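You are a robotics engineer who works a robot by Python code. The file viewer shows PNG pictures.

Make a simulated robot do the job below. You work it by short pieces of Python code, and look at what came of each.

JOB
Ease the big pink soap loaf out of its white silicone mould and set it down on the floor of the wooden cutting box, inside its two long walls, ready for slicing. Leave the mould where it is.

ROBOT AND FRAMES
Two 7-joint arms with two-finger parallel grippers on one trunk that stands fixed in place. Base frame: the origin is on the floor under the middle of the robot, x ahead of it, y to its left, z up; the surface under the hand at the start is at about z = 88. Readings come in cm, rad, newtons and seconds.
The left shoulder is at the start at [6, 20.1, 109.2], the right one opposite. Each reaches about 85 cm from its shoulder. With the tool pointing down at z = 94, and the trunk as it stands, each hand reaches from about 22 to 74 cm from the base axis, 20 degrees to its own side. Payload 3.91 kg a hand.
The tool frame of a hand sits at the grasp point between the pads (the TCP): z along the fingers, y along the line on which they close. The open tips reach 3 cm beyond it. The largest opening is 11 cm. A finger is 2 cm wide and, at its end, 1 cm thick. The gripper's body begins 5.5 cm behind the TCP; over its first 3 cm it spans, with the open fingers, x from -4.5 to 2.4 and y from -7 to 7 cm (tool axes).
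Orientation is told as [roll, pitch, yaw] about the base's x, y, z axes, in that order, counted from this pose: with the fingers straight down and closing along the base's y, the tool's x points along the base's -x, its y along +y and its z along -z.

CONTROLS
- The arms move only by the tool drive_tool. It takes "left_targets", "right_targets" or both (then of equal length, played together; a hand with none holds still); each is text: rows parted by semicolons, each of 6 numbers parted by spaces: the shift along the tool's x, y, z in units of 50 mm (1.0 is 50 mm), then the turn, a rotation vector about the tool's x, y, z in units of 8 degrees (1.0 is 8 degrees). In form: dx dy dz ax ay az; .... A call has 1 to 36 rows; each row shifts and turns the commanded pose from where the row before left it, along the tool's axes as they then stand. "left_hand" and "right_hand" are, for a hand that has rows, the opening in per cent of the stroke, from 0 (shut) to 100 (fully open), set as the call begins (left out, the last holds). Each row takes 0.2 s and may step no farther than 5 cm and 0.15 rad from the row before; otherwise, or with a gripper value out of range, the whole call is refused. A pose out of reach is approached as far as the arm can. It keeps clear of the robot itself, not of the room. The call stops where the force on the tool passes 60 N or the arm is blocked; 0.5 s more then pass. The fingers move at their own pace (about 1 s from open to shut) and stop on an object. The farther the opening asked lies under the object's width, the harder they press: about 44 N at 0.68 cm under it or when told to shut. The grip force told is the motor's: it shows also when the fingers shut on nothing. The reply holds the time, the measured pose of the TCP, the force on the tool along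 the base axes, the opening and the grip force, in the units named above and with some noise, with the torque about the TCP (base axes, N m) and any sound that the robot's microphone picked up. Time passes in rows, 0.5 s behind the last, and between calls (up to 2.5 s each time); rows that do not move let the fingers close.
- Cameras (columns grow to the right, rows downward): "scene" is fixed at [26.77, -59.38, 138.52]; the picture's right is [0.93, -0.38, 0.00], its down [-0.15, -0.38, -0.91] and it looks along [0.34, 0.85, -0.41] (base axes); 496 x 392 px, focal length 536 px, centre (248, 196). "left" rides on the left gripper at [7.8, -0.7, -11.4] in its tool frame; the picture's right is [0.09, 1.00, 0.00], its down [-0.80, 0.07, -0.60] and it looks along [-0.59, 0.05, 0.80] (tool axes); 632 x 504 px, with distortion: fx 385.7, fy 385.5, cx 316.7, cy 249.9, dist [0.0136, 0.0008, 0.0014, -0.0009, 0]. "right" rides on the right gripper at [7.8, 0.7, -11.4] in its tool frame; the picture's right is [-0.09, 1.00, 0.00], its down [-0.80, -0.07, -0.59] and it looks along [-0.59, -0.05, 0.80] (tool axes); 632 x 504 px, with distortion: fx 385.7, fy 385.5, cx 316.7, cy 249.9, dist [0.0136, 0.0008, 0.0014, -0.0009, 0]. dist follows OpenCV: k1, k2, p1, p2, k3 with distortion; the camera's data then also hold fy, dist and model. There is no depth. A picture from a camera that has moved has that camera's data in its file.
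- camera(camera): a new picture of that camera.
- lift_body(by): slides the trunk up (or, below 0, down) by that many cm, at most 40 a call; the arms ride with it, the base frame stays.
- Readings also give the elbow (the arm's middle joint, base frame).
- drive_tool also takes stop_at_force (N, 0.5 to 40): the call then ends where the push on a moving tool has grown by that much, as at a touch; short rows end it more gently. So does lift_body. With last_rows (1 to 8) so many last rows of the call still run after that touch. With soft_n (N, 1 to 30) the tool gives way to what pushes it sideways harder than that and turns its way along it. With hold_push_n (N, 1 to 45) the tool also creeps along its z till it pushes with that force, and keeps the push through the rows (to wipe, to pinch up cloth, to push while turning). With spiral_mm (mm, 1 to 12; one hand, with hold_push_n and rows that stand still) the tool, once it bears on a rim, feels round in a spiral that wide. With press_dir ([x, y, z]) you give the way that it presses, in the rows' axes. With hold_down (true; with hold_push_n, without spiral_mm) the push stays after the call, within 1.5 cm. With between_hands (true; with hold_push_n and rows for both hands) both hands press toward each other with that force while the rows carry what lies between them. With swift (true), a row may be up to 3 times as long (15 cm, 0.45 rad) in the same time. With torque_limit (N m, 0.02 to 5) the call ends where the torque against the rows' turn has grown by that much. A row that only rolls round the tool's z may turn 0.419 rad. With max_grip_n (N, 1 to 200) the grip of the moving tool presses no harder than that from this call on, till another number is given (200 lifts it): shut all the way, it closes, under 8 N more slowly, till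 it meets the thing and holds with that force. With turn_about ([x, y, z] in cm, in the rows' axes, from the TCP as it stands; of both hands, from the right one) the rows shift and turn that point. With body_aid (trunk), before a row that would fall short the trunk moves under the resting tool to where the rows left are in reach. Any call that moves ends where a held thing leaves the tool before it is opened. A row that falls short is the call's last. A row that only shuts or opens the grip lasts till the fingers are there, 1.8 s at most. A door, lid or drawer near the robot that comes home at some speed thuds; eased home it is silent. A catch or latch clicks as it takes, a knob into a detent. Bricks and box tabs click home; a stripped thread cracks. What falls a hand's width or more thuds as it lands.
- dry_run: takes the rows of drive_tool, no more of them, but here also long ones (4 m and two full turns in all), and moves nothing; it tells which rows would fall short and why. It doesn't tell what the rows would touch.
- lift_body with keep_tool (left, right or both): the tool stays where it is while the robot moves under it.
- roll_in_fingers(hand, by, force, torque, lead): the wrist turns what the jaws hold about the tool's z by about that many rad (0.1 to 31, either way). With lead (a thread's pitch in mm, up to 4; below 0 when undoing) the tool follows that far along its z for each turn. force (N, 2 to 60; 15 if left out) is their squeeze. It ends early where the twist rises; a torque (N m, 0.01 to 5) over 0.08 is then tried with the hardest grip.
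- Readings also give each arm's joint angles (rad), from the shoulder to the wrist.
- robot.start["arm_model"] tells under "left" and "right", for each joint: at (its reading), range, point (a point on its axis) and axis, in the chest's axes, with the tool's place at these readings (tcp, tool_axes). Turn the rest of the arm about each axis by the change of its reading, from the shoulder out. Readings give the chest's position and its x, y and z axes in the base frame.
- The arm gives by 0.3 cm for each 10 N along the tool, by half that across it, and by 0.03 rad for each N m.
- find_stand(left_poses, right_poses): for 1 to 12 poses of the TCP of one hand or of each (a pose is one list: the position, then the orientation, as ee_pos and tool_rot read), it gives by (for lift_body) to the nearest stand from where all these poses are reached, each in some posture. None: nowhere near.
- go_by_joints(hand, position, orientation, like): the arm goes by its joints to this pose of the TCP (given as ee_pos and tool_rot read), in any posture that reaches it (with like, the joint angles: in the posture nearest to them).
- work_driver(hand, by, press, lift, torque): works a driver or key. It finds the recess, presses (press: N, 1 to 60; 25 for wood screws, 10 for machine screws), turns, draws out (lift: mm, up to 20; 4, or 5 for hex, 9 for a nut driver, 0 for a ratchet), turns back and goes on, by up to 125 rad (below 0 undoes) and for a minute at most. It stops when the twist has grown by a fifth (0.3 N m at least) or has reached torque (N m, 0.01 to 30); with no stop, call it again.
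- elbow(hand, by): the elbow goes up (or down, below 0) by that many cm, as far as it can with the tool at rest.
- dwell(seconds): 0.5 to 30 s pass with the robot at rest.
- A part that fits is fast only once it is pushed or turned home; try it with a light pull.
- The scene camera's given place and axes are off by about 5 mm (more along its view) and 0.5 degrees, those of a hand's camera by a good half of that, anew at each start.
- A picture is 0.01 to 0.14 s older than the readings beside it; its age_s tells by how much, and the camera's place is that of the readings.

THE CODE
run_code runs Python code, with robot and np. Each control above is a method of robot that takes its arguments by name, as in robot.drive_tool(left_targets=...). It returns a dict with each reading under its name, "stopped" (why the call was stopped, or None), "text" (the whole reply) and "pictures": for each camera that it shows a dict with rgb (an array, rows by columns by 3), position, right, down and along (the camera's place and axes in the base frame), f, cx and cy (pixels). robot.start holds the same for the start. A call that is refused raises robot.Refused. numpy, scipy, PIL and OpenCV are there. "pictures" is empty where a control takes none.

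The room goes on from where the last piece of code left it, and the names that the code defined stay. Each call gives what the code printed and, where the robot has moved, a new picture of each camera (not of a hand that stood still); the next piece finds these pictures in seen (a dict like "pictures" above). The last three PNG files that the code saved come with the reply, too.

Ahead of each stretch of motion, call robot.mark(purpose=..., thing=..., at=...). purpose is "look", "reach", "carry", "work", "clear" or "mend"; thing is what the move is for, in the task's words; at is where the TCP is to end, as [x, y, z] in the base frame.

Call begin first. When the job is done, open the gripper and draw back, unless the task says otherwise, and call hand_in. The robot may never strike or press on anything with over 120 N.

Request:
begin()

```text
The code runs in /workdir/runs/start0.
t: 0.0
left_ee_pos: [44.43, 25.71, 118.17]
left_tool_rot: [0.0, 0.002, 0.002]
left_contact_force: [0.0, -0.5, -0.1]
left_torque: [-0.05, -0.02, 0.0]
left_width: 11.01
left_gripper_force: 0.0
left_joint angles: [-0.134, 0.225, -0.01, 1.449, -0.346, 1.517, 0.15]
left_elbow: [13.61, 30.7, 140.81]
right_ee_pos: [42.86, -12.4, 121.42]
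right_tool_rot: [0.001, 0.002, -0.002]
right_contact_force: [-0.8, -0.3, 0.7]
right_torque: [0.02, -0.01, -0.01]
right_width: 11.0
right_gripper_force: 0.1
right_joint angles: [-0.269, 0.311, 0.267, 1.4, -0.38, 1.623, 0.546]
right_elbow: [15.86, -28.44, 140.25]
trunk travel left (down, up): [-53.6, 5.4]
chest position: [0.19, 0.09, 109.13]
chest axes: [[1.0, -0.0002, -0.0016], [0.0002, 1.0, -0.0002], [0.0016, 0.0002, 1.0]]
at 0 s; pictures: scene, right, left
```

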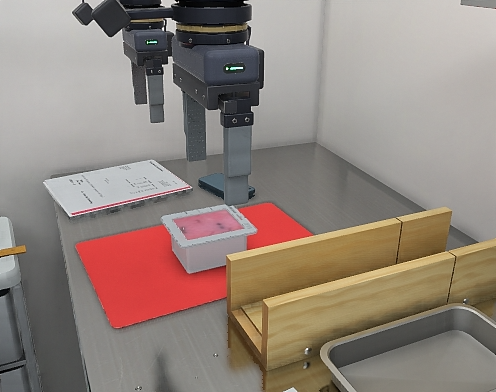

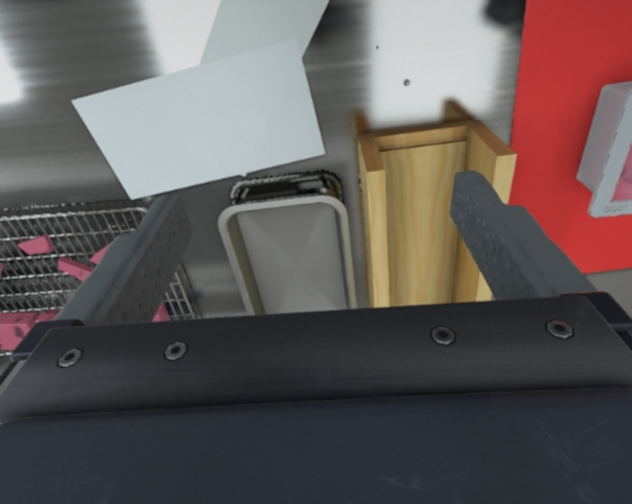

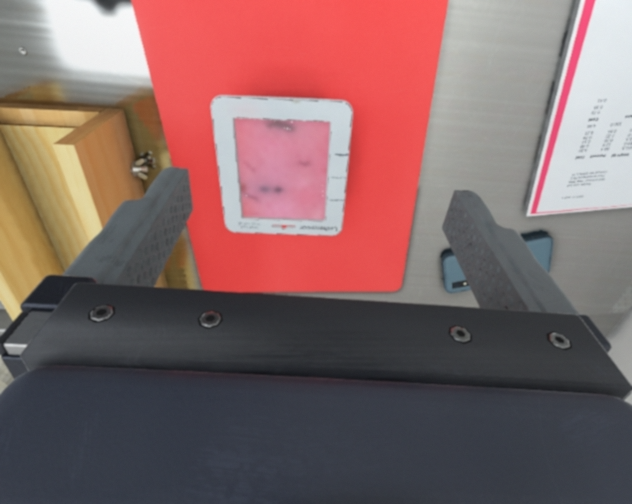

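```python
from PIL import Image
import cv2
P=robot.start['pictures']
for k,v in P.items():
    print(k,{a:(b if a!='rgb' else b.shape) for a,b in v.items()})
print({k:v for k,v in robot.start.items() if k not in('pictures','text')})
def crop(pic,box,s,name):
    im=Image.fromarray(pic['rgb']).crop(box)
    im=im.resize((im.width*s,im.height*s),Image.BICUBIC); im.save(name)
crop(P['scene'],(140,180,290,300),7,'a.png')
crop(P['left'],(190,75,380,255),5,'b.png')
crop(P['right'],(330,60,632,320),4,'c.png')
```

```text
scene {'position': array([ 26.77, -59.38, 138.52]), 'right': array([ 0.9265, -0.3762,  0.    ]), 'down': array([-0.1534, -0.3778, -0.9131]), 'along': array([ 0.3435,  0.846 , -0.4077]), 'f': 536.3, 'cx': 248.0, 'cy': 196.0, 'age_s': 0.04, 'rgb': (392, 496, 3)}
right {'position': array([ 35.04, -11.76, 132.82]), 'right': array([9.130e-02, 9.958e-01, 8.000e-04]), 'down': array([ 0.8015, -0.0739,  0.5934]), 'along': array([ 0.5909, -0.0536, -0.8049]), 'f': 385.7, 'cx': 316.7, 'cy': 249.9, 'fy': 385.5, 'dist': array([ 0.0136,  0.0008,  0.0014, -0.0009,  0.    ]), 'model': 'radial', 'age_s': 0.048, 'rgb': (504, 632, 3)}
left {'position': array([ 36.51,  25.11, 129.65]), 'right': array([-8.740e-02,  9.962e-01,  1.000e-04]), 'down': array([0.8014, 0.0703, 0.594 ]), 'along': array([ 0.5916,  0.0521, -0.8045]), 'f': 385.7, 'cx': 316.7, 'cy': 249.9, 'fy': 385.5, 'dist': array([ 0.0136,  0.0008,  0.0014, -0.0009,  0.    ]), 'model': 'radial', 'age_s': 0.042, 'rgb': (504, 632, 3)}
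{'stopped': None, 't': 0.0, 'left_ee_pos': [44.43, 25.71, 118.17], 'left_tool_rot': [0.0, 0.002, 0.002], 'left_contact_force': [0.0, -0.5, -0.1], 'left_torque': [-0.05, -0.02, 0.0], 'left_width': 11.01, 'left_gripper_force': 0.0, 'left_joint angles': [-0.134, 0.225, -0.01, 1.449, -0.346, 1.517, 0.15], 'left_elbow': [13.61, 30.7, 140.81], 'right_ee_pos': [42.86, -12.4, 121.42], 'right_tool_rot': [0.001, 0.002, -0.002], 'right_contact_force': [-0.8, -0.3, 0.7], 'right_torque': [0.02, -0.01, -0.01], 'right_width': 11.0, 'right_gripper_force': 0.1, 'right_joint angles': [-0.269, 0.311, 0.267, 1.4, -0.38, 1.623, 0.546], 'right_elbow': [15.86, -28.44, 140.25], 'trunk travel left (down, up)': [-53.6, 5.4], 'chest position': [0.19, 0.09, 109.13], 'chest axes': [[1.0, -0.0002, -0.0016], [0.0002, 1.0, -0.0002], [0.0016, 0.0002, 1.0]], 'arm_model': {'left': {'at': [-0.13456, 0.22427, -0.01082, 1.44827, -0.3454, 1.51687, 0.1508], 'range': [[-2.25147, 2.25147], [-1.46608, 2.05949], [-2.56563, 2.56563], [0.03491, 2.6529], [-2.86234, 2.86234], [-2.00713, 2.00713], [-3.00197, 3.00197]], 'point': [[5.85, 14.6, -15.08], [5.82, 20.11, 0.04], [8.04, 23.22, 9.43], [13.22, 30.46, 31.35], [23.08, 28.96, 30.84], [44.03, 25.77, 29.74], [44.04, 25.77, 22.74]], 'axis': [[-0.0015, 0.3427, 0.9395], [0.1347, 0.931, -0.3394], [-0.219, -0.3061, -0.9265], [0.1243, 0.9331, -0.3376], [-0.9873, 0.1502, 0.0518], [0.1505, 0.9886, 0.0006], [-0.0022, -0.0003, 1.0]], 'slides': [False, False, False, False, False, False, False], 'tcp': [44.07, 25.78, 9.24], 'tool_axes': [[-1.0, 0.0003, -0.0022], [0.0003, 1.0, 0.0003], [0.0022, 0.0003, -1.0]]}, 'right': {'at': [-0.26843, 0.3098, 0.26686, 1.40045, -0.38118, 1.62246, 0.54576], 'range': [[-2.25147, 2.25147], [-1.46608, 2.05949], [-2.56563, 2.56563], [0.03491, 2.6529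], [-2.86234, 2.86234], [-2.00713, 2.00713], [-3.00197, 3.00197]], 'point': [[5.85, -14.65, -15.09], [5.82, -20.17, 0.03], [8.79, -22.71, 9.38], [15.71, -28.65, 31.22], [24.23, -23.48, 31.75], [42.35, -12.49, 32.9], [42.36, -12.49, 25.9]], 'axis': [[0.0015, 0.3431, -0.9393], [-0.2657, 0.9057, 0.3304], [0.2925, -0.2509, 0.9228], [-0.4985, 0.7835, 0.371], [0.8538, 0.5178, 0.0538], [-0.5185, 0.8551, -0.0004], [0.002, 0.0007, -1.0]], 'slides': [False, False, False, False, False, False, False], 'tcp': [42.39, -12.48, 12.4], 'tool_axes': [[-1.0, 0.0007, -0.002], [0.0007, 1.0, 0.0007], [0.002, 0.0007, -1.0]]}}}
at 0 s; pictures: a.png, b.png, c.png
```

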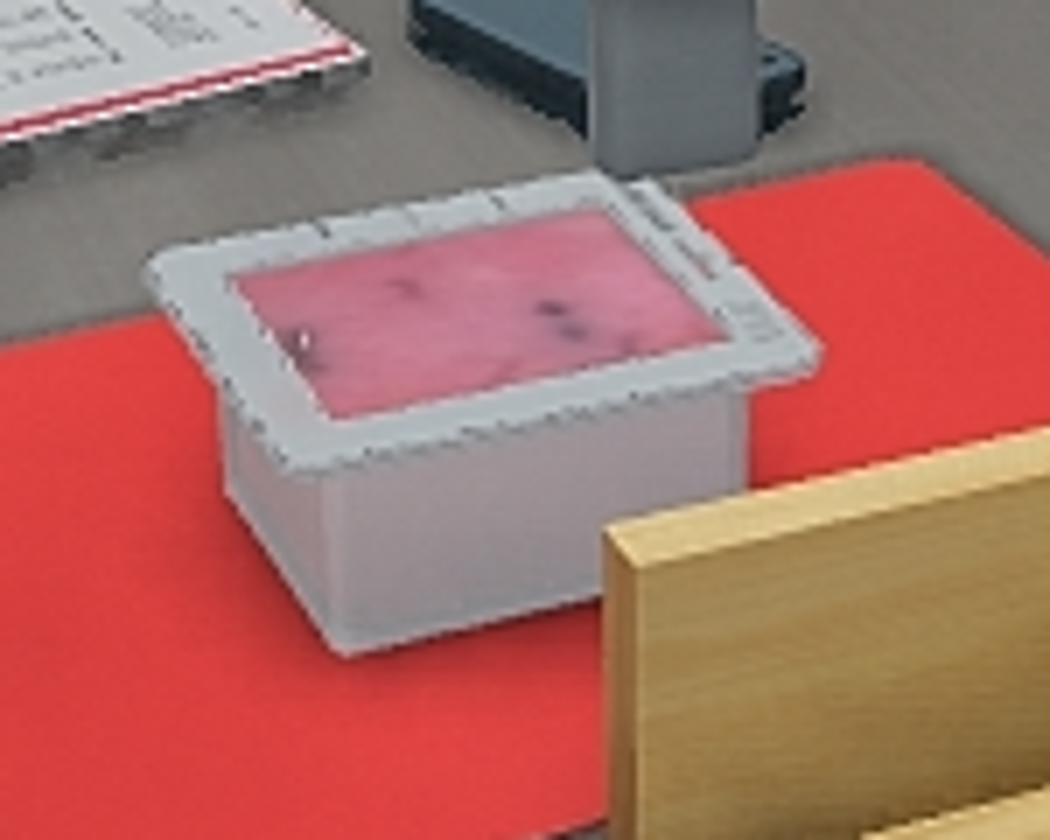

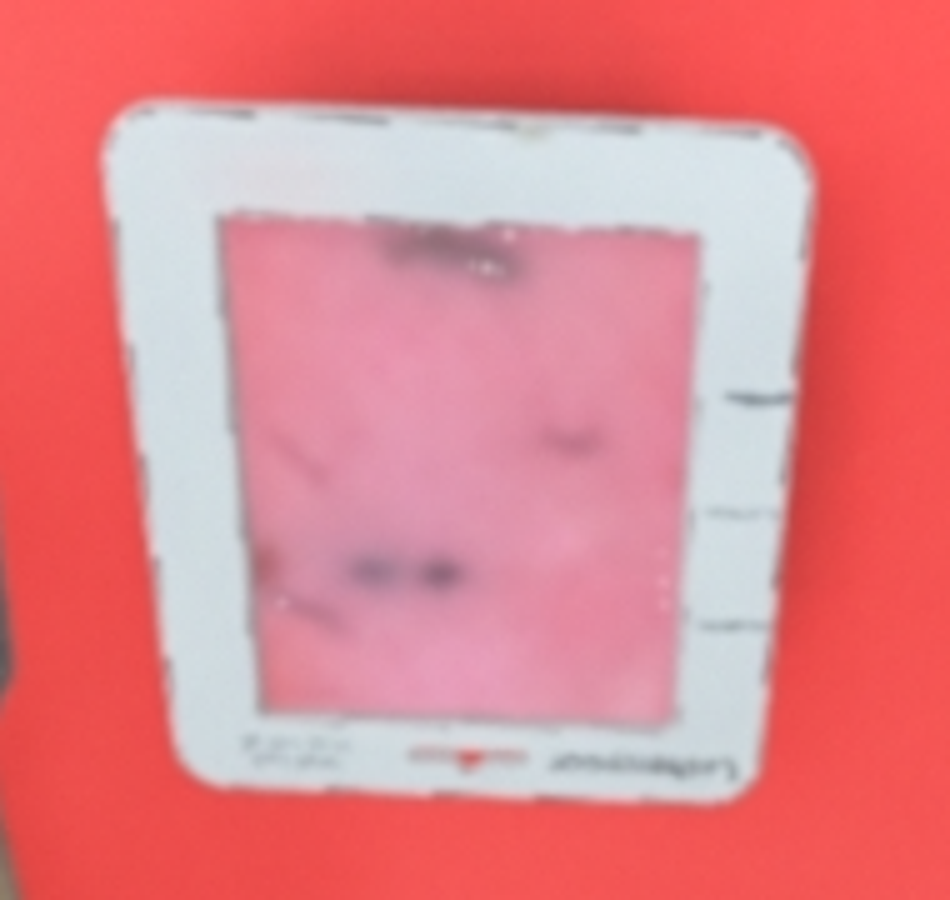

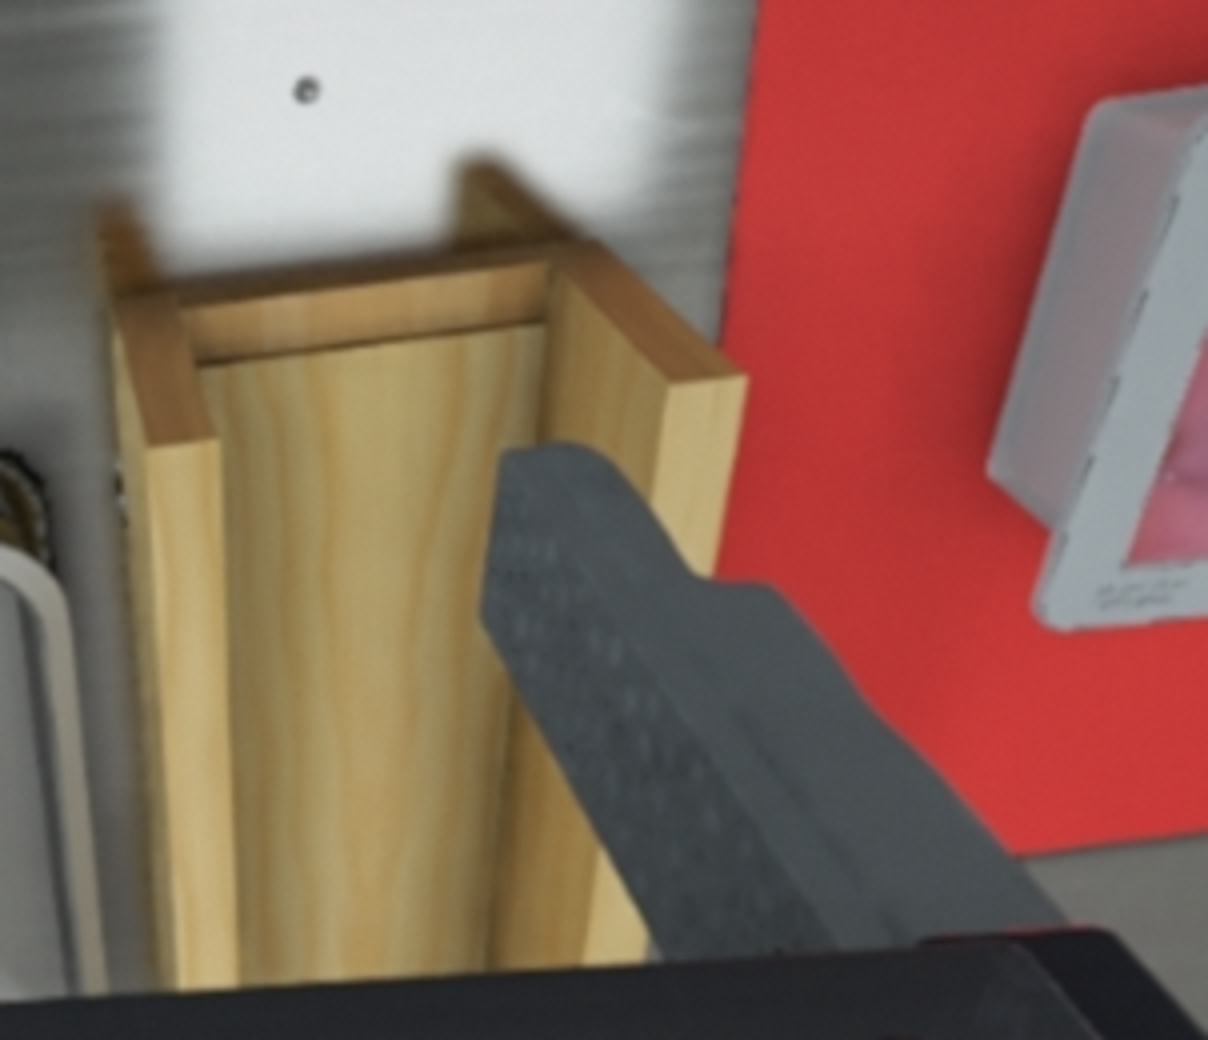

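```python
def ray(pic,u,v):
    fx=pic['f']; fy=pic.get('fy',fx)
    if 'dist' in pic:
        K=np.array([[fx,0,pic['cx']],[0,fy,pic['cy']],[0,0,1.]])
        x,y=cv2.undistortPoints(np.array([[[u,v]]],float),K,np.array(pic['dist'],float))[0,0]
    else:
        x=(u-pic['cx'])/fx; y=(v-pic['cy'])/fy
    d=np.array(pic['along'])+x*np.array(pic['right'])+y*np.array(pic['down'])
    return np.array(pic['position'],float),d/np.linalg.norm(d)
def onz(pic,u,v,z):
    o,d=ray(pic,u,v); return o+d*(z-o[2])/d[2]
def tri(*obs):
    A=np.zeros((3,3));b=np.zeros(3);R=[]
    for pic,u,v in obs:
        o,d=ray(pic,u,v);M=np.eye(3)-np.outer(d,d);A+=M;b+=M@o;R.append((o,M))
    p=np.linalg.solve(A,b)
    return p.round(2),[round(float(np.linalg.norm(M@(p-o))),2) for o,M in R]
def proj(pic,p):
    q=np.array(p,float)-pic['position']
    x=q@pic['right'];y=q@pic['down'];z=q@pic['along']
    x/=z;y/=z
    if 'dist' in pic:
        k1,k2,p1,p2,k3=pic['dist'];r2=x*x+y*y
        c=1+k1*r2+k2*r2*r2
        x,y=x*c+2*p1*x*y+p2*(r2+2*x*x),y*c+p1*(r2+2*y*y)+2*p2*x*y
    return np.array([pic['cx']+pic['f']*x,pic['cy']+pic.get('fy',pic['f'])*y])
S,L,R=P['scene'],P['left'],P['right']
s=lambda u,v:(S,140+u/7-.5,180+v/7-.5)
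l=lambda u,v:(L,190+u/5-.5,75+v/5-.5)
r=lambda u,v:(R,330+u/4-.5,60+v/4-.5)
print('soap near-right',tri(s(330,420),l(220,215)))
print('soap near-left',tri(s(228,277),l(703,235)))
print('soap far-left',tri(s(608,208),l(677,724)))
print('soap far-right',tri(s(732,340),l(262,712),r(1125,567)), tri(l(262,712),r(1125,567)))
print('bottom near-right',tri(s(343,657),r(1095,103)))
print('bottom far right', onz(*r(988,470),88.2))
print('bottom near left', onz(*s(225,495),88.2))
print('wall top',tri(s(605,530),r(747,376)),tri(s(638,568),r(668,382)))
for p in [(105,100),(820,125),(765,803),(180,787)]:
    print(onz(*l(*p),94.5))
crop(S,(210,190,496,392),4,'a.png')
crop(L,(0,80,220,330),4,'b.png')
```

```text
soap near-right (array([47.65, 18.72, 94.81]), [0.42, 0.42])
soap near-left (array([47.33, 27.34, 94.72]), [0.37, 0.37])
soap far-left (array([57.93, 27.9 , 94.55]), [0.22, 0.22])
soap far-right (array([58.51, 19.03, 94.77]), [0.65, 0.08, 0.66]) (array([59.03, 19.05, 94.54]), [0.3, 0.3])
bottom near-right (array([47.75, 18.19, 88.39]), [0.63, 0.63])
bottom far right [59.42287662 18.8252158  88.2       ]
bottom near left [46.50329833 27.3075326  88.2       ]
wall top (array([50.14,  5.42, 98.52]), [0.6, 0.6]) (array([50.17,  3.62, 98.56]), [0.55, 0.55])
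[46.38302332 16.70429757 94.5       ]
[45.69354298 29.173574   94.5       ]
[60.08934245 30.04075145 94.5       ]
[60.78563107 17.23631387 94.5       ]
at 0 s; pictures: a.png, b.png
```

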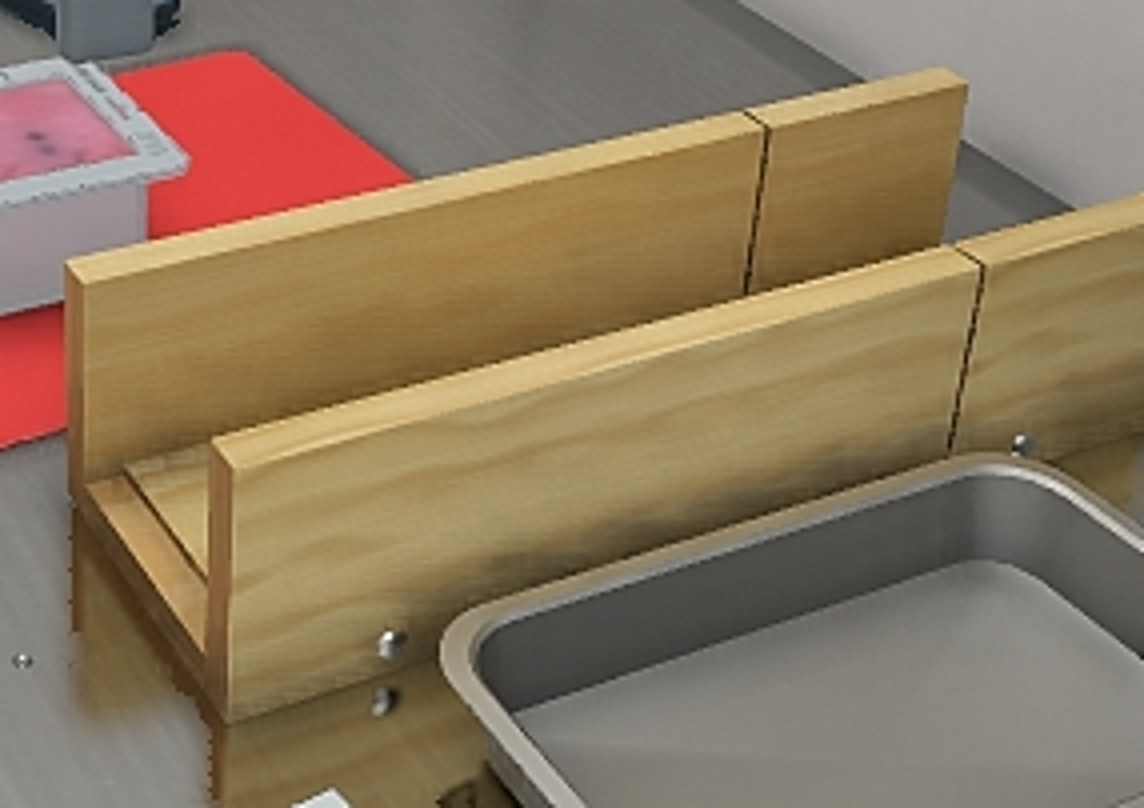

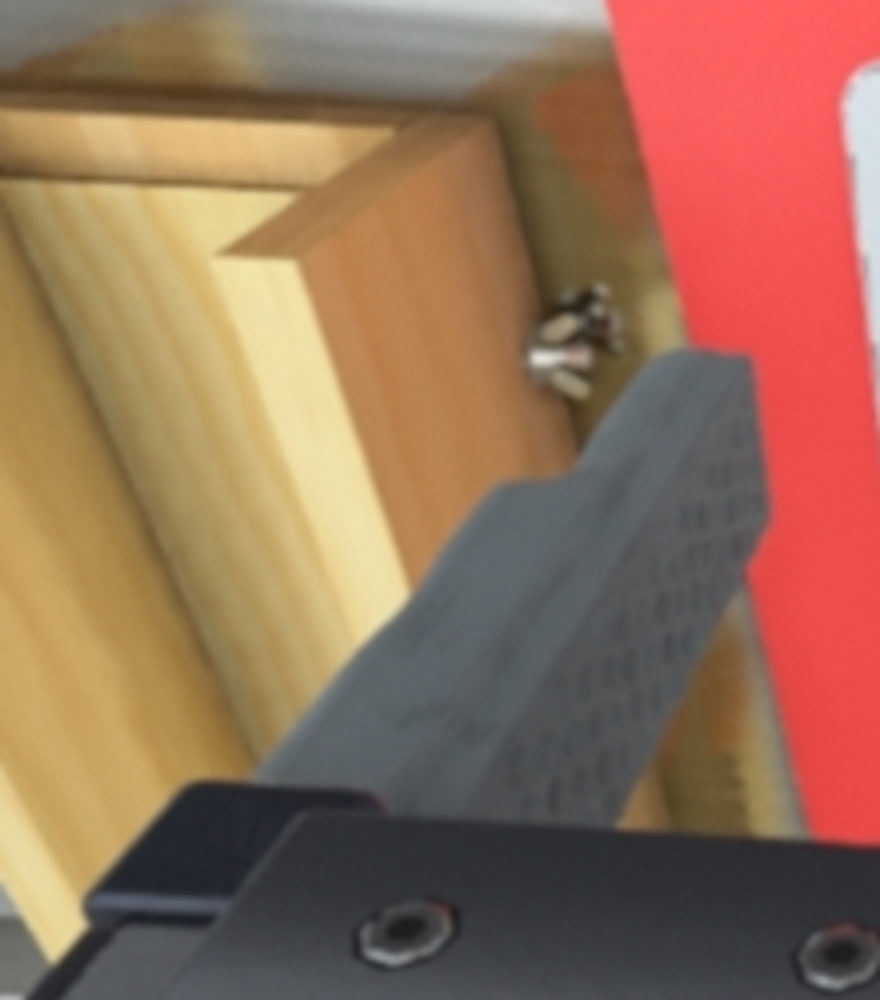

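```python
s2=lambda u,v:(S,210+u/4-.5,190+v/4-.5)
l2=lambda u,v:(L,0+u/4-.5,80+v/4-.5)
print('Lwall top outer',tri(s2(66,262),r(747,376),l2(298,260)),tri(r(747,376),l2(298,260)))
print('Lwall top inner',tri(s2(84,285),r(668,382),l2(215,253)),tri(r(668,382),l2(215,253)))
print('Lwall bottom outer',tri(r(595,243),l2(492,115)))
print('Rwall top inner',tri(s2(213,440),r(218,440)))
print('Rwall top outer',tri(s2(234,470),r(148,447)))
for z in (98.0,98.3):
    print(z,[onz(*r(*p),z).round(2) for p in [(747,376),(668,382),(218,440),(148,447),(238,985),(180,988),(585,960),(645,960)]])
for z in (94.3,94.6):
    print(z,[onz(*l(*p),z).round(2) for p in [(220,215),(703,235),(677,724),(262,712)]])
print('floor corner',tri(s2(86,485),r(550,262)),tri(s2(125,470),r(547,322)))
print([onz(*s2(*p),98.5).round(2) for p in [(968,85),(940,67),(770,127),(985,265),(955,245)]])
crop(R,(0,180,220,370),5,'a.png')
crop(S,(0,0,496,392),3,'b.png')
```

```text
Lwall top outer (array([50.38,  5.82, 98.15]), [0.64, 0.59, 0.12]) (array([50.81,  5.72, 97.95]), [0.23, 0.23])
Lwall top inner (array([50.43,  4.08, 98.07]), [0.61, 0.57, 0.13]) (array([50.85,  3.96, 97.82]), [0.22, 0.22])
Lwall bottom outer (array([50.89,  5.65, 87.65]), [0.31, 0.31])
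Rwall top inner (array([50.72, -6.72, 98.4 ]), [0.55, 0.55])
Rwall top outer (array([50.75, -8.38, 98.36]), [0.58, 0.58])
98.0 [array([51.04,  5.74, 98.  ]), array([51.02,  3.92, 98.  ]), array([51.52, -6.67, 98.  ]), array([51.55, -8.37, 98.  ]), array([70.11, -5.84, 98.  ]), array([70.07, -7.65, 98.  ]), array([69.99,  4.82, 98.  ]), array([70.15,  6.66, 98.  ])]
98.3 [array([50.9 ,  5.59, 98.3 ]), array([50.88,  3.78, 98.3 ]), array([51.38, -6.72, 98.3 ]), array([51.41, -8.4 , 98.3 ]), array([69.8 , -5.89, 98.3 ]), array([69.77, -7.69, 98.3 ]), array([69.68,  4.67, 98.3 ]), array([69.85,  6.5 , 98.3 ])]
94.3 [array([48.27, 18.57, 94.3 ]), array([47.85, 27.35, 94.3 ]), array([58.35, 27.92, 94.3 ]), array([58.82, 19.04, 94.3 ])]
94.6 [array([48.17, 18.63, 94.6 ]), array([47.76, 27.33, 94.6 ]), array([58.16, 27.9 , 94.6 ]), array([58.63, 19.09, 94.6 ])]
floor corner (array([50.24,  3.71, 89.71]), [0.64, 0.64]) (array([51.85,  3.77, 89.95]), [0.66, 0.66])
[array([90.65,  4.69, 98.5 ]), array([90.78,  6.6 , 98.5 ]), array([80.25,  4.57, 98.5 ]), array([80.61, -7.67, 98.5 ]), array([80.6 , -6.09, 98.5 ])]
at 0 s; pictures: a.png, b.png
```

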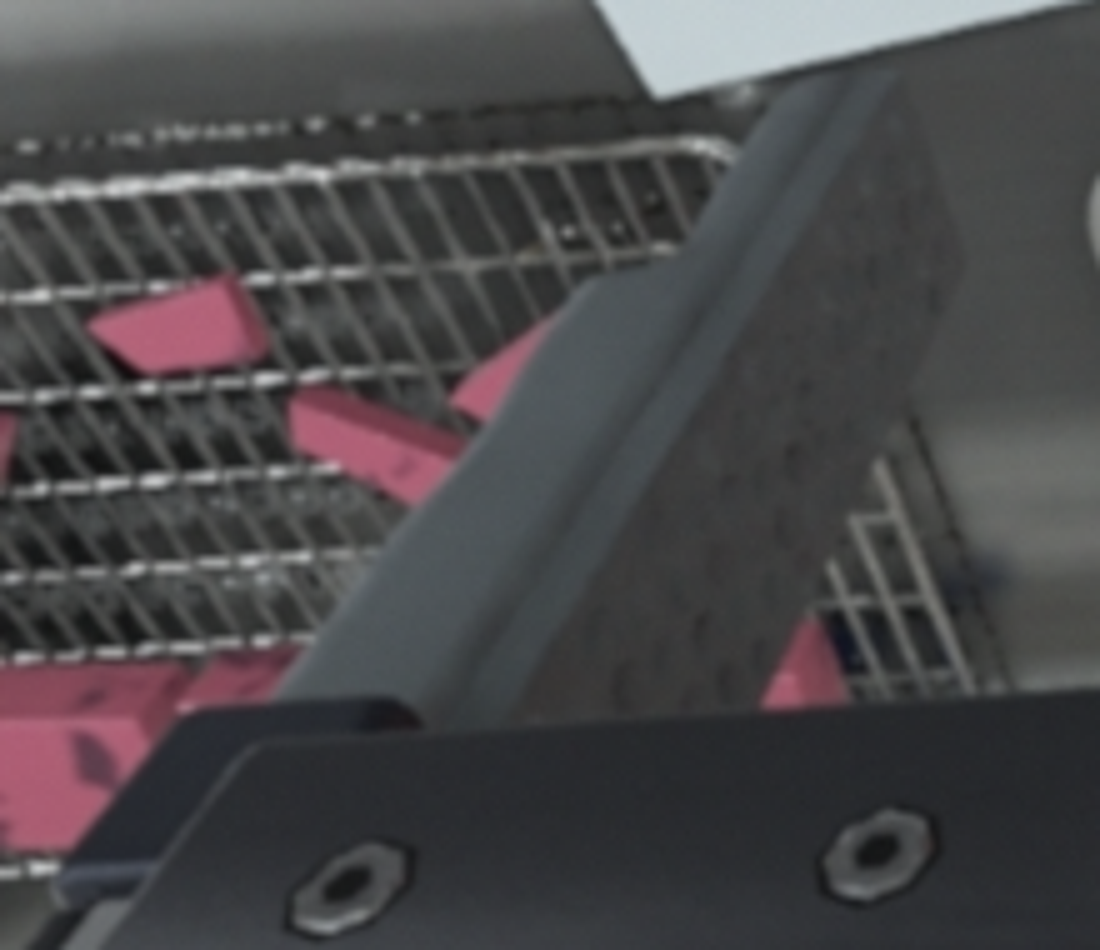

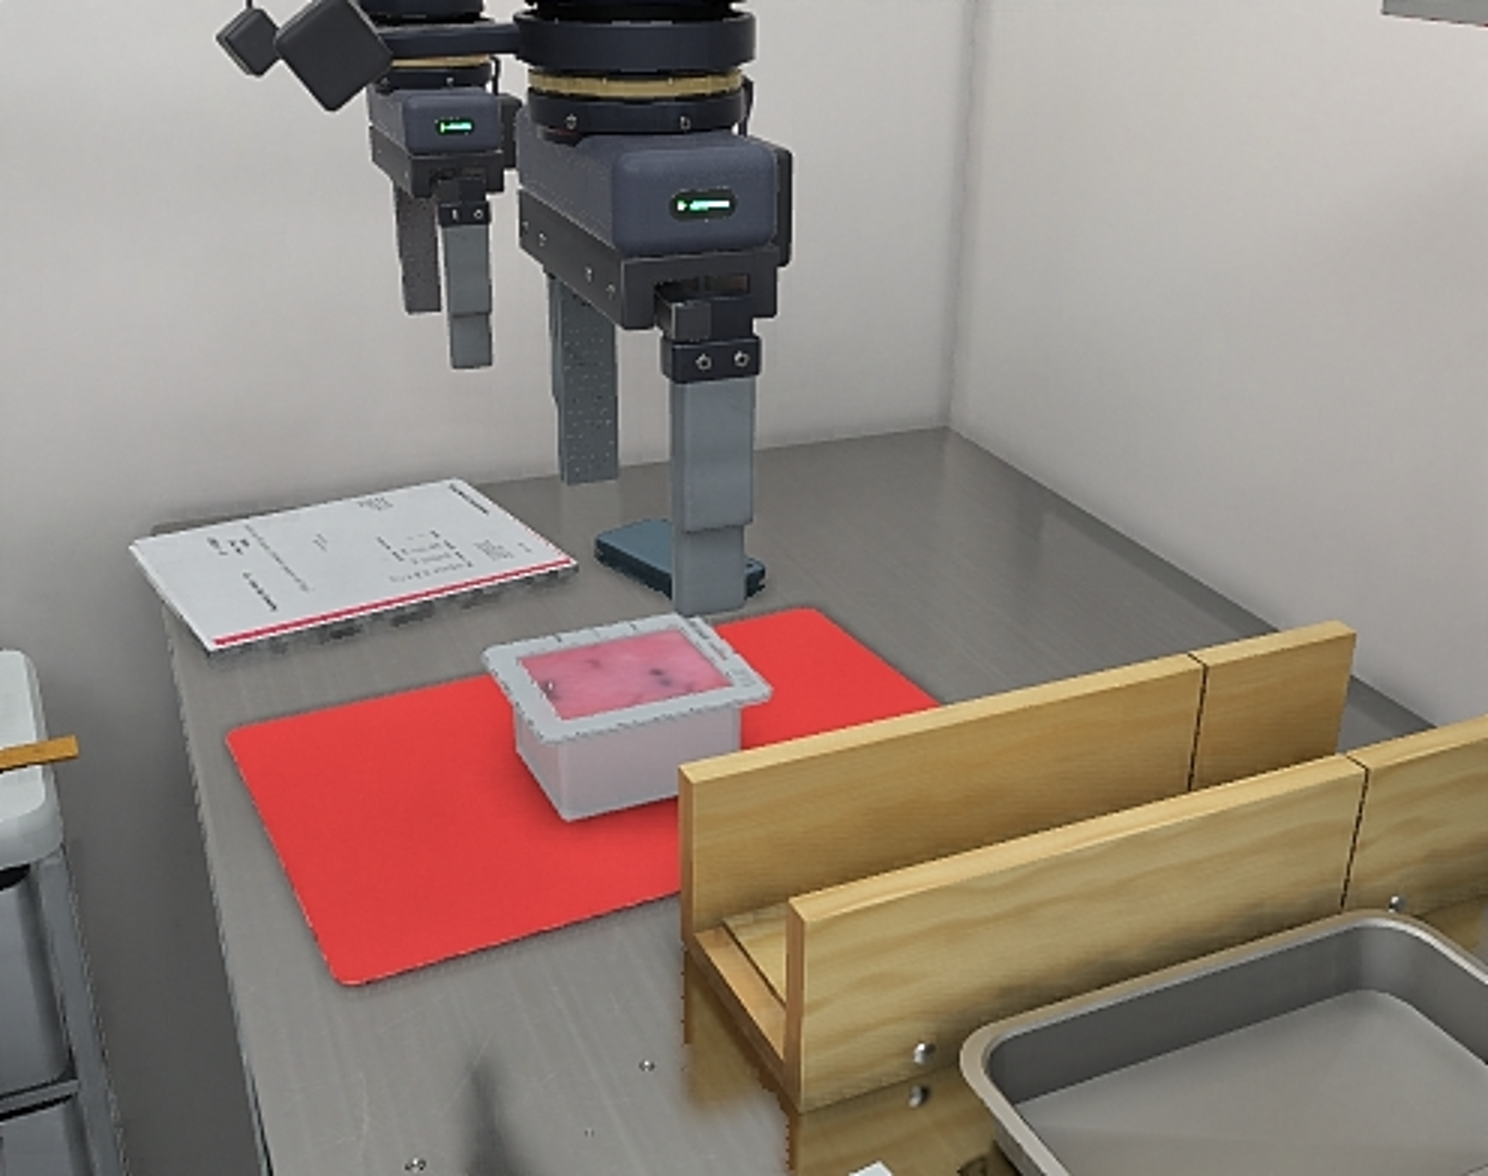

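```python
def avg(cam,n=8):
    ims=[]
    for i in range(n):
        p=robot.camera(camera=cam)['pictures'][cam]; ims.append(p['rgb'].astype(float))
    p=dict(p); p['rgb']=np.clip(np.mean(ims,0),0,255).astype(np.uint8); return p
Sa=avg('scene');La=avg('left');Ra=avg('right')
def crop(pic,box,s,name,enh=False):
    im=Image.fromarray(pic['rgb']).crop(box)
    im=im.resize((im.width*s,im.height*s),Image.LANCZOS)
    if enh:
        a=np.array(im).astype(float); a=(a-enh[0])*255/(enh[1]-enh[0]); im=Image.fromarray(np.clip(a,0,255).astype(np.uint8))
    im.save(name)
crop(Sa,(155,198,265,280),12,'a.png',(80,220))
crop(La,(200,85,365,245),7,'b.png')
crop(Ra,(560,70,632,230),7,'c.png',(60,190))
```

```text
at 0 s; pictures: a.png, b.png, c.png
```

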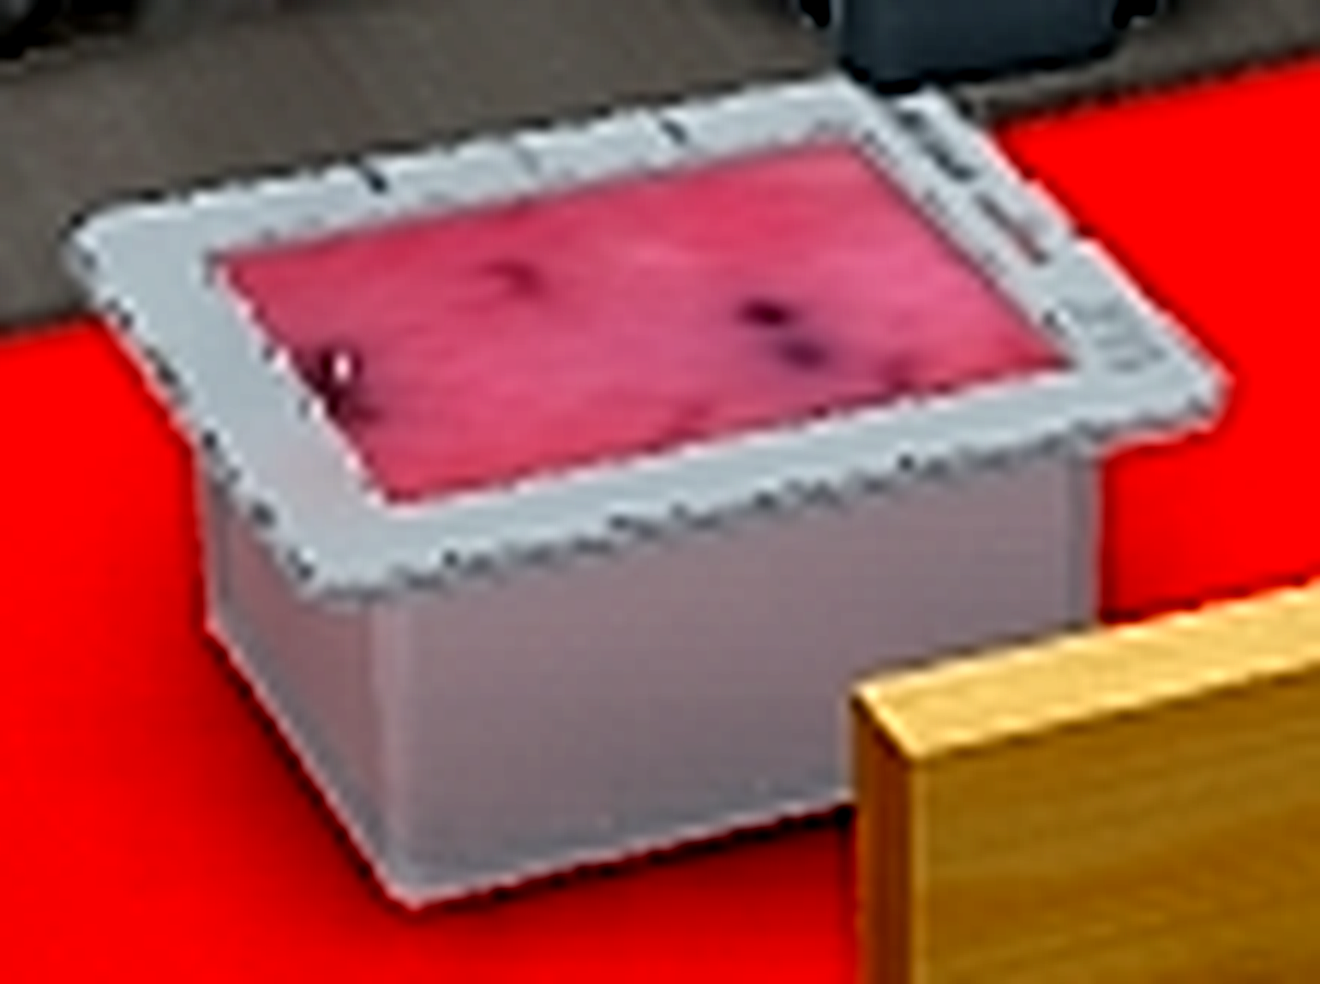

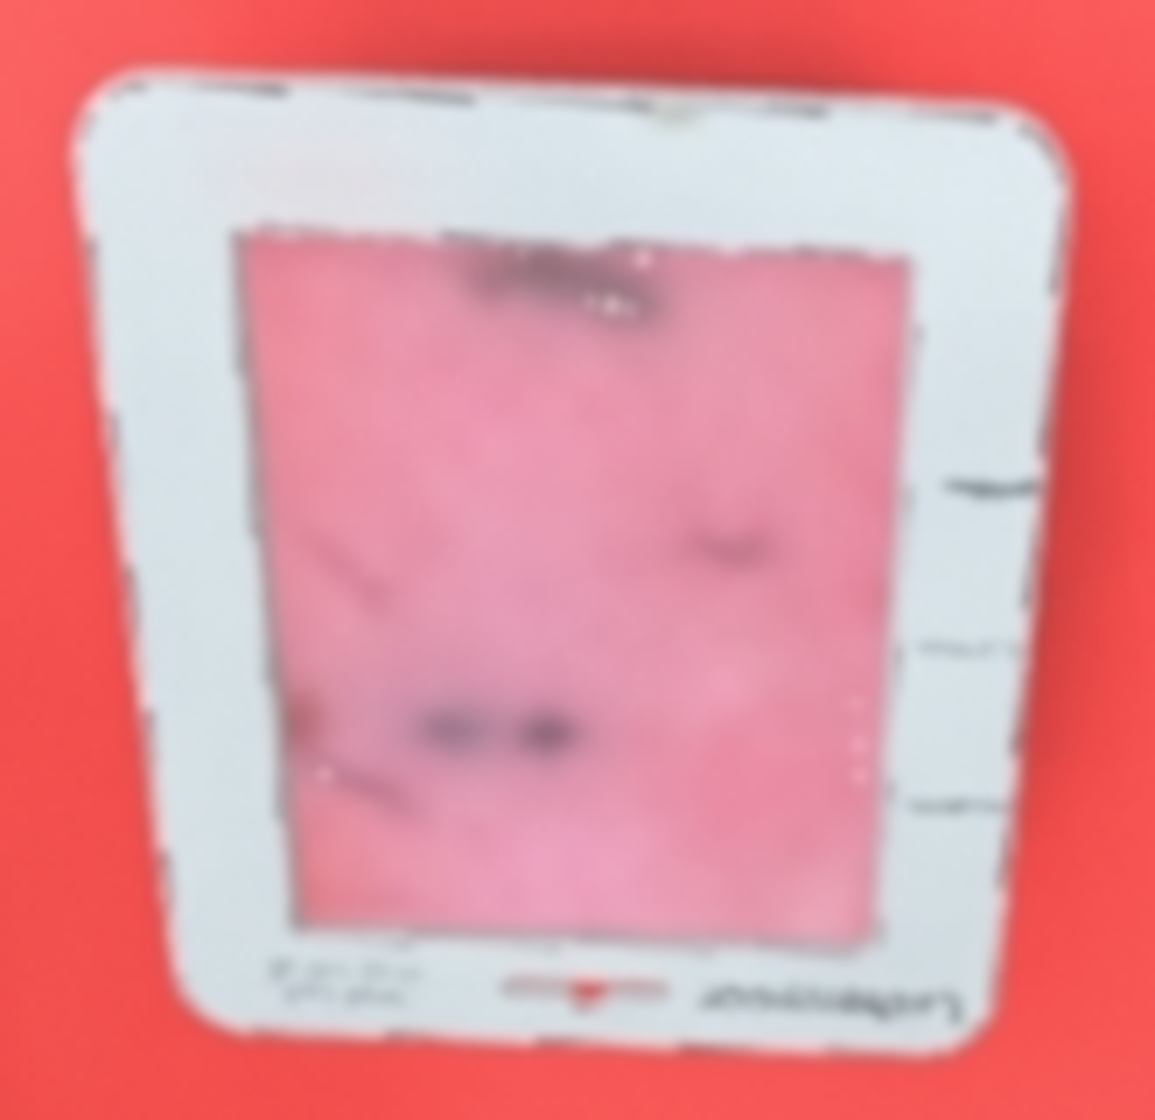

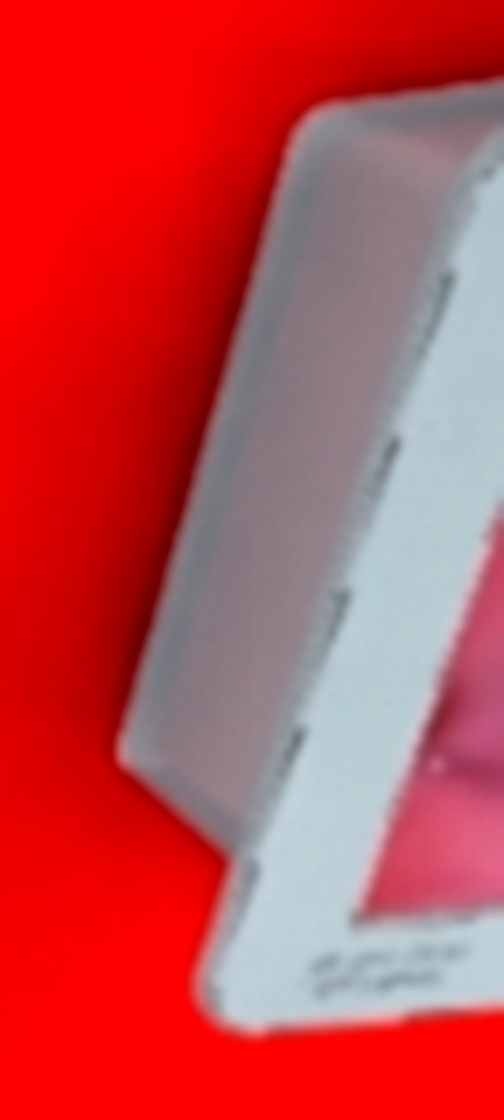

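```python
from scipy.spatial.transform import Rotation as Rot, Slerp
R0=np.diag([-1.,1,-1])
def rpy2R(r): return Rot.from_euler('xyz',r).as_matrix()@R0
def R2rpy(M): return Rot.from_matrix(M@R0).as_euler('xyz')
state={'r':robot.start}
def pose(h):
    q=state['r']; return np.array(q[h+'_ee_pos'],float),rpy2R(q[h+'_tool_rot'])
def interp(a,b,n,ease=False):
    rv=Rot.from_matrix(a[1].T@b[1]).as_rotvec(); out=[]
    for i in range(1,n+1):
        t=i/n
        if ease: t=0.5*t+0.5*(3*t*t-2*t**3)
        out.append((a[0]+(np.array(b[0],float)-a[0])*t,a[1]@Rot.from_rotvec(rv*t).as_matrix()))
    return out
def path(a,wps,step=2.5,ang=0.12):
    out=[]
    for w in wps:
        w=(np.array(w[0],float),w[1])
        n=max(1,int(np.ceil(max(np.linalg.norm(w[0]-a[0])/step,Rot.from_matrix(a[1].T@w[1]).magnitude()/ang))))
        out+=interp(a,w,n); a=w
    return out
def rows(a,ps):
    o=[]
    for p in ps:
        d=a[1].T@(p[0]-a[0])/5; rv=np.degrees(Rot.from_matrix(a[1].T@p[1]).as_rotvec())/8
        o.append(' '.join('%.4f'%x for x in [*d,*rv])); a=p
    return '; '.join(o)
def show(q,hs=('left','right')):
    print('t',q.get('t'),'stopped',q['stopped'])
    for h in hs:
        print(h,*[f"{k}={q[h+'_'+k]}" for k in('ee_pos','tool_rot','contact_force','torque','width','gripper_force','joint angles','elbow') if h+'_'+k in q])
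    for k in q:
        if k not in robot.start: print('  ',k,q[k])
def drive(left=None,right=None,**kw):
    if left is not None: kw['left_targets']=rows(pose('left'),left)
    if right is not None: kw['right_targets']=rows(pose('right'),right)
    q=robot.drive_tool(**kw); state['r']=q
    show(q,[h for h,p in(('left',left),('right',right)) if p is not None]); return q
YAW=np.radians(2.7)
tgt=(np.array([53.3,23.25,101.]),rpy2R([0,0,YAW]))
robot.mark(purpose='reach',thing='white silicone mould',at=list(tgt[0]))
q=drive(left=interp(pose('left'),tgt,9,True),left_hand=55)
```

```text
t 2.8 stopped None
left ee_pos=[53.2, 23.41, 101.32] tool_rot=[0.0, -0.001, 0.043] contact_force=[-1.3, -0.5, 0.5] torque=[-0.02, 0.0, 0.01] width=6.04 gripper_force=0.1 joint angles=[-0.065, 0.616, -0.054, 1.445, -0.358, 1.112, 0.227] elbow=[25.65, 28.24, 135.49]
   left joints allow a turn about the tool's z of [3.491, -3.665]
at 3 s; pictures: scene, left
```

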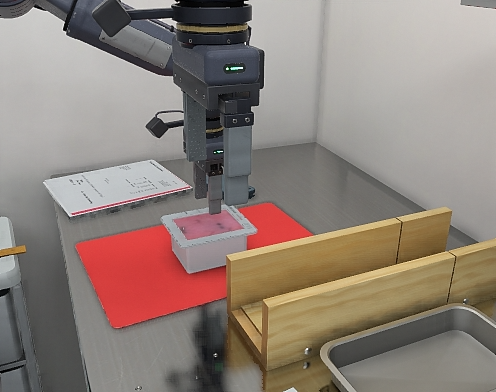

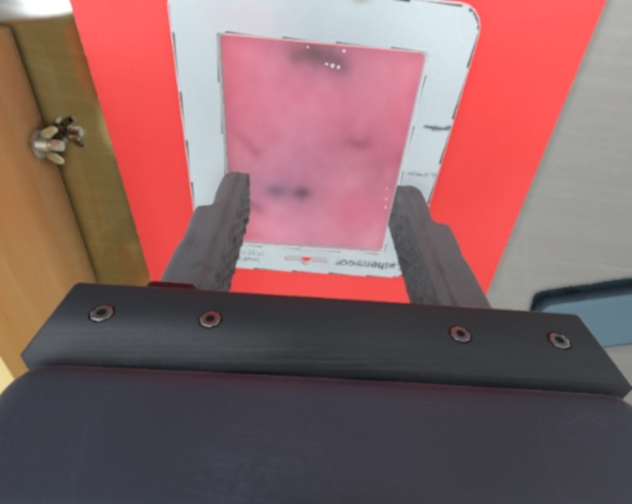

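```python
L1=avg('left'); S1=avg('scene')
q=robot.camera(camera='left'); print(q['text'])
crop(L1,(160,0,490,290),4,'a.png')
crop(L1,(220,200,420,285),7,'b.png')
crop(L1,(200,15,440,100),6,'c.png')
```

```text
taken
at 3 s; pictures: a.png, b.png, c.png
```

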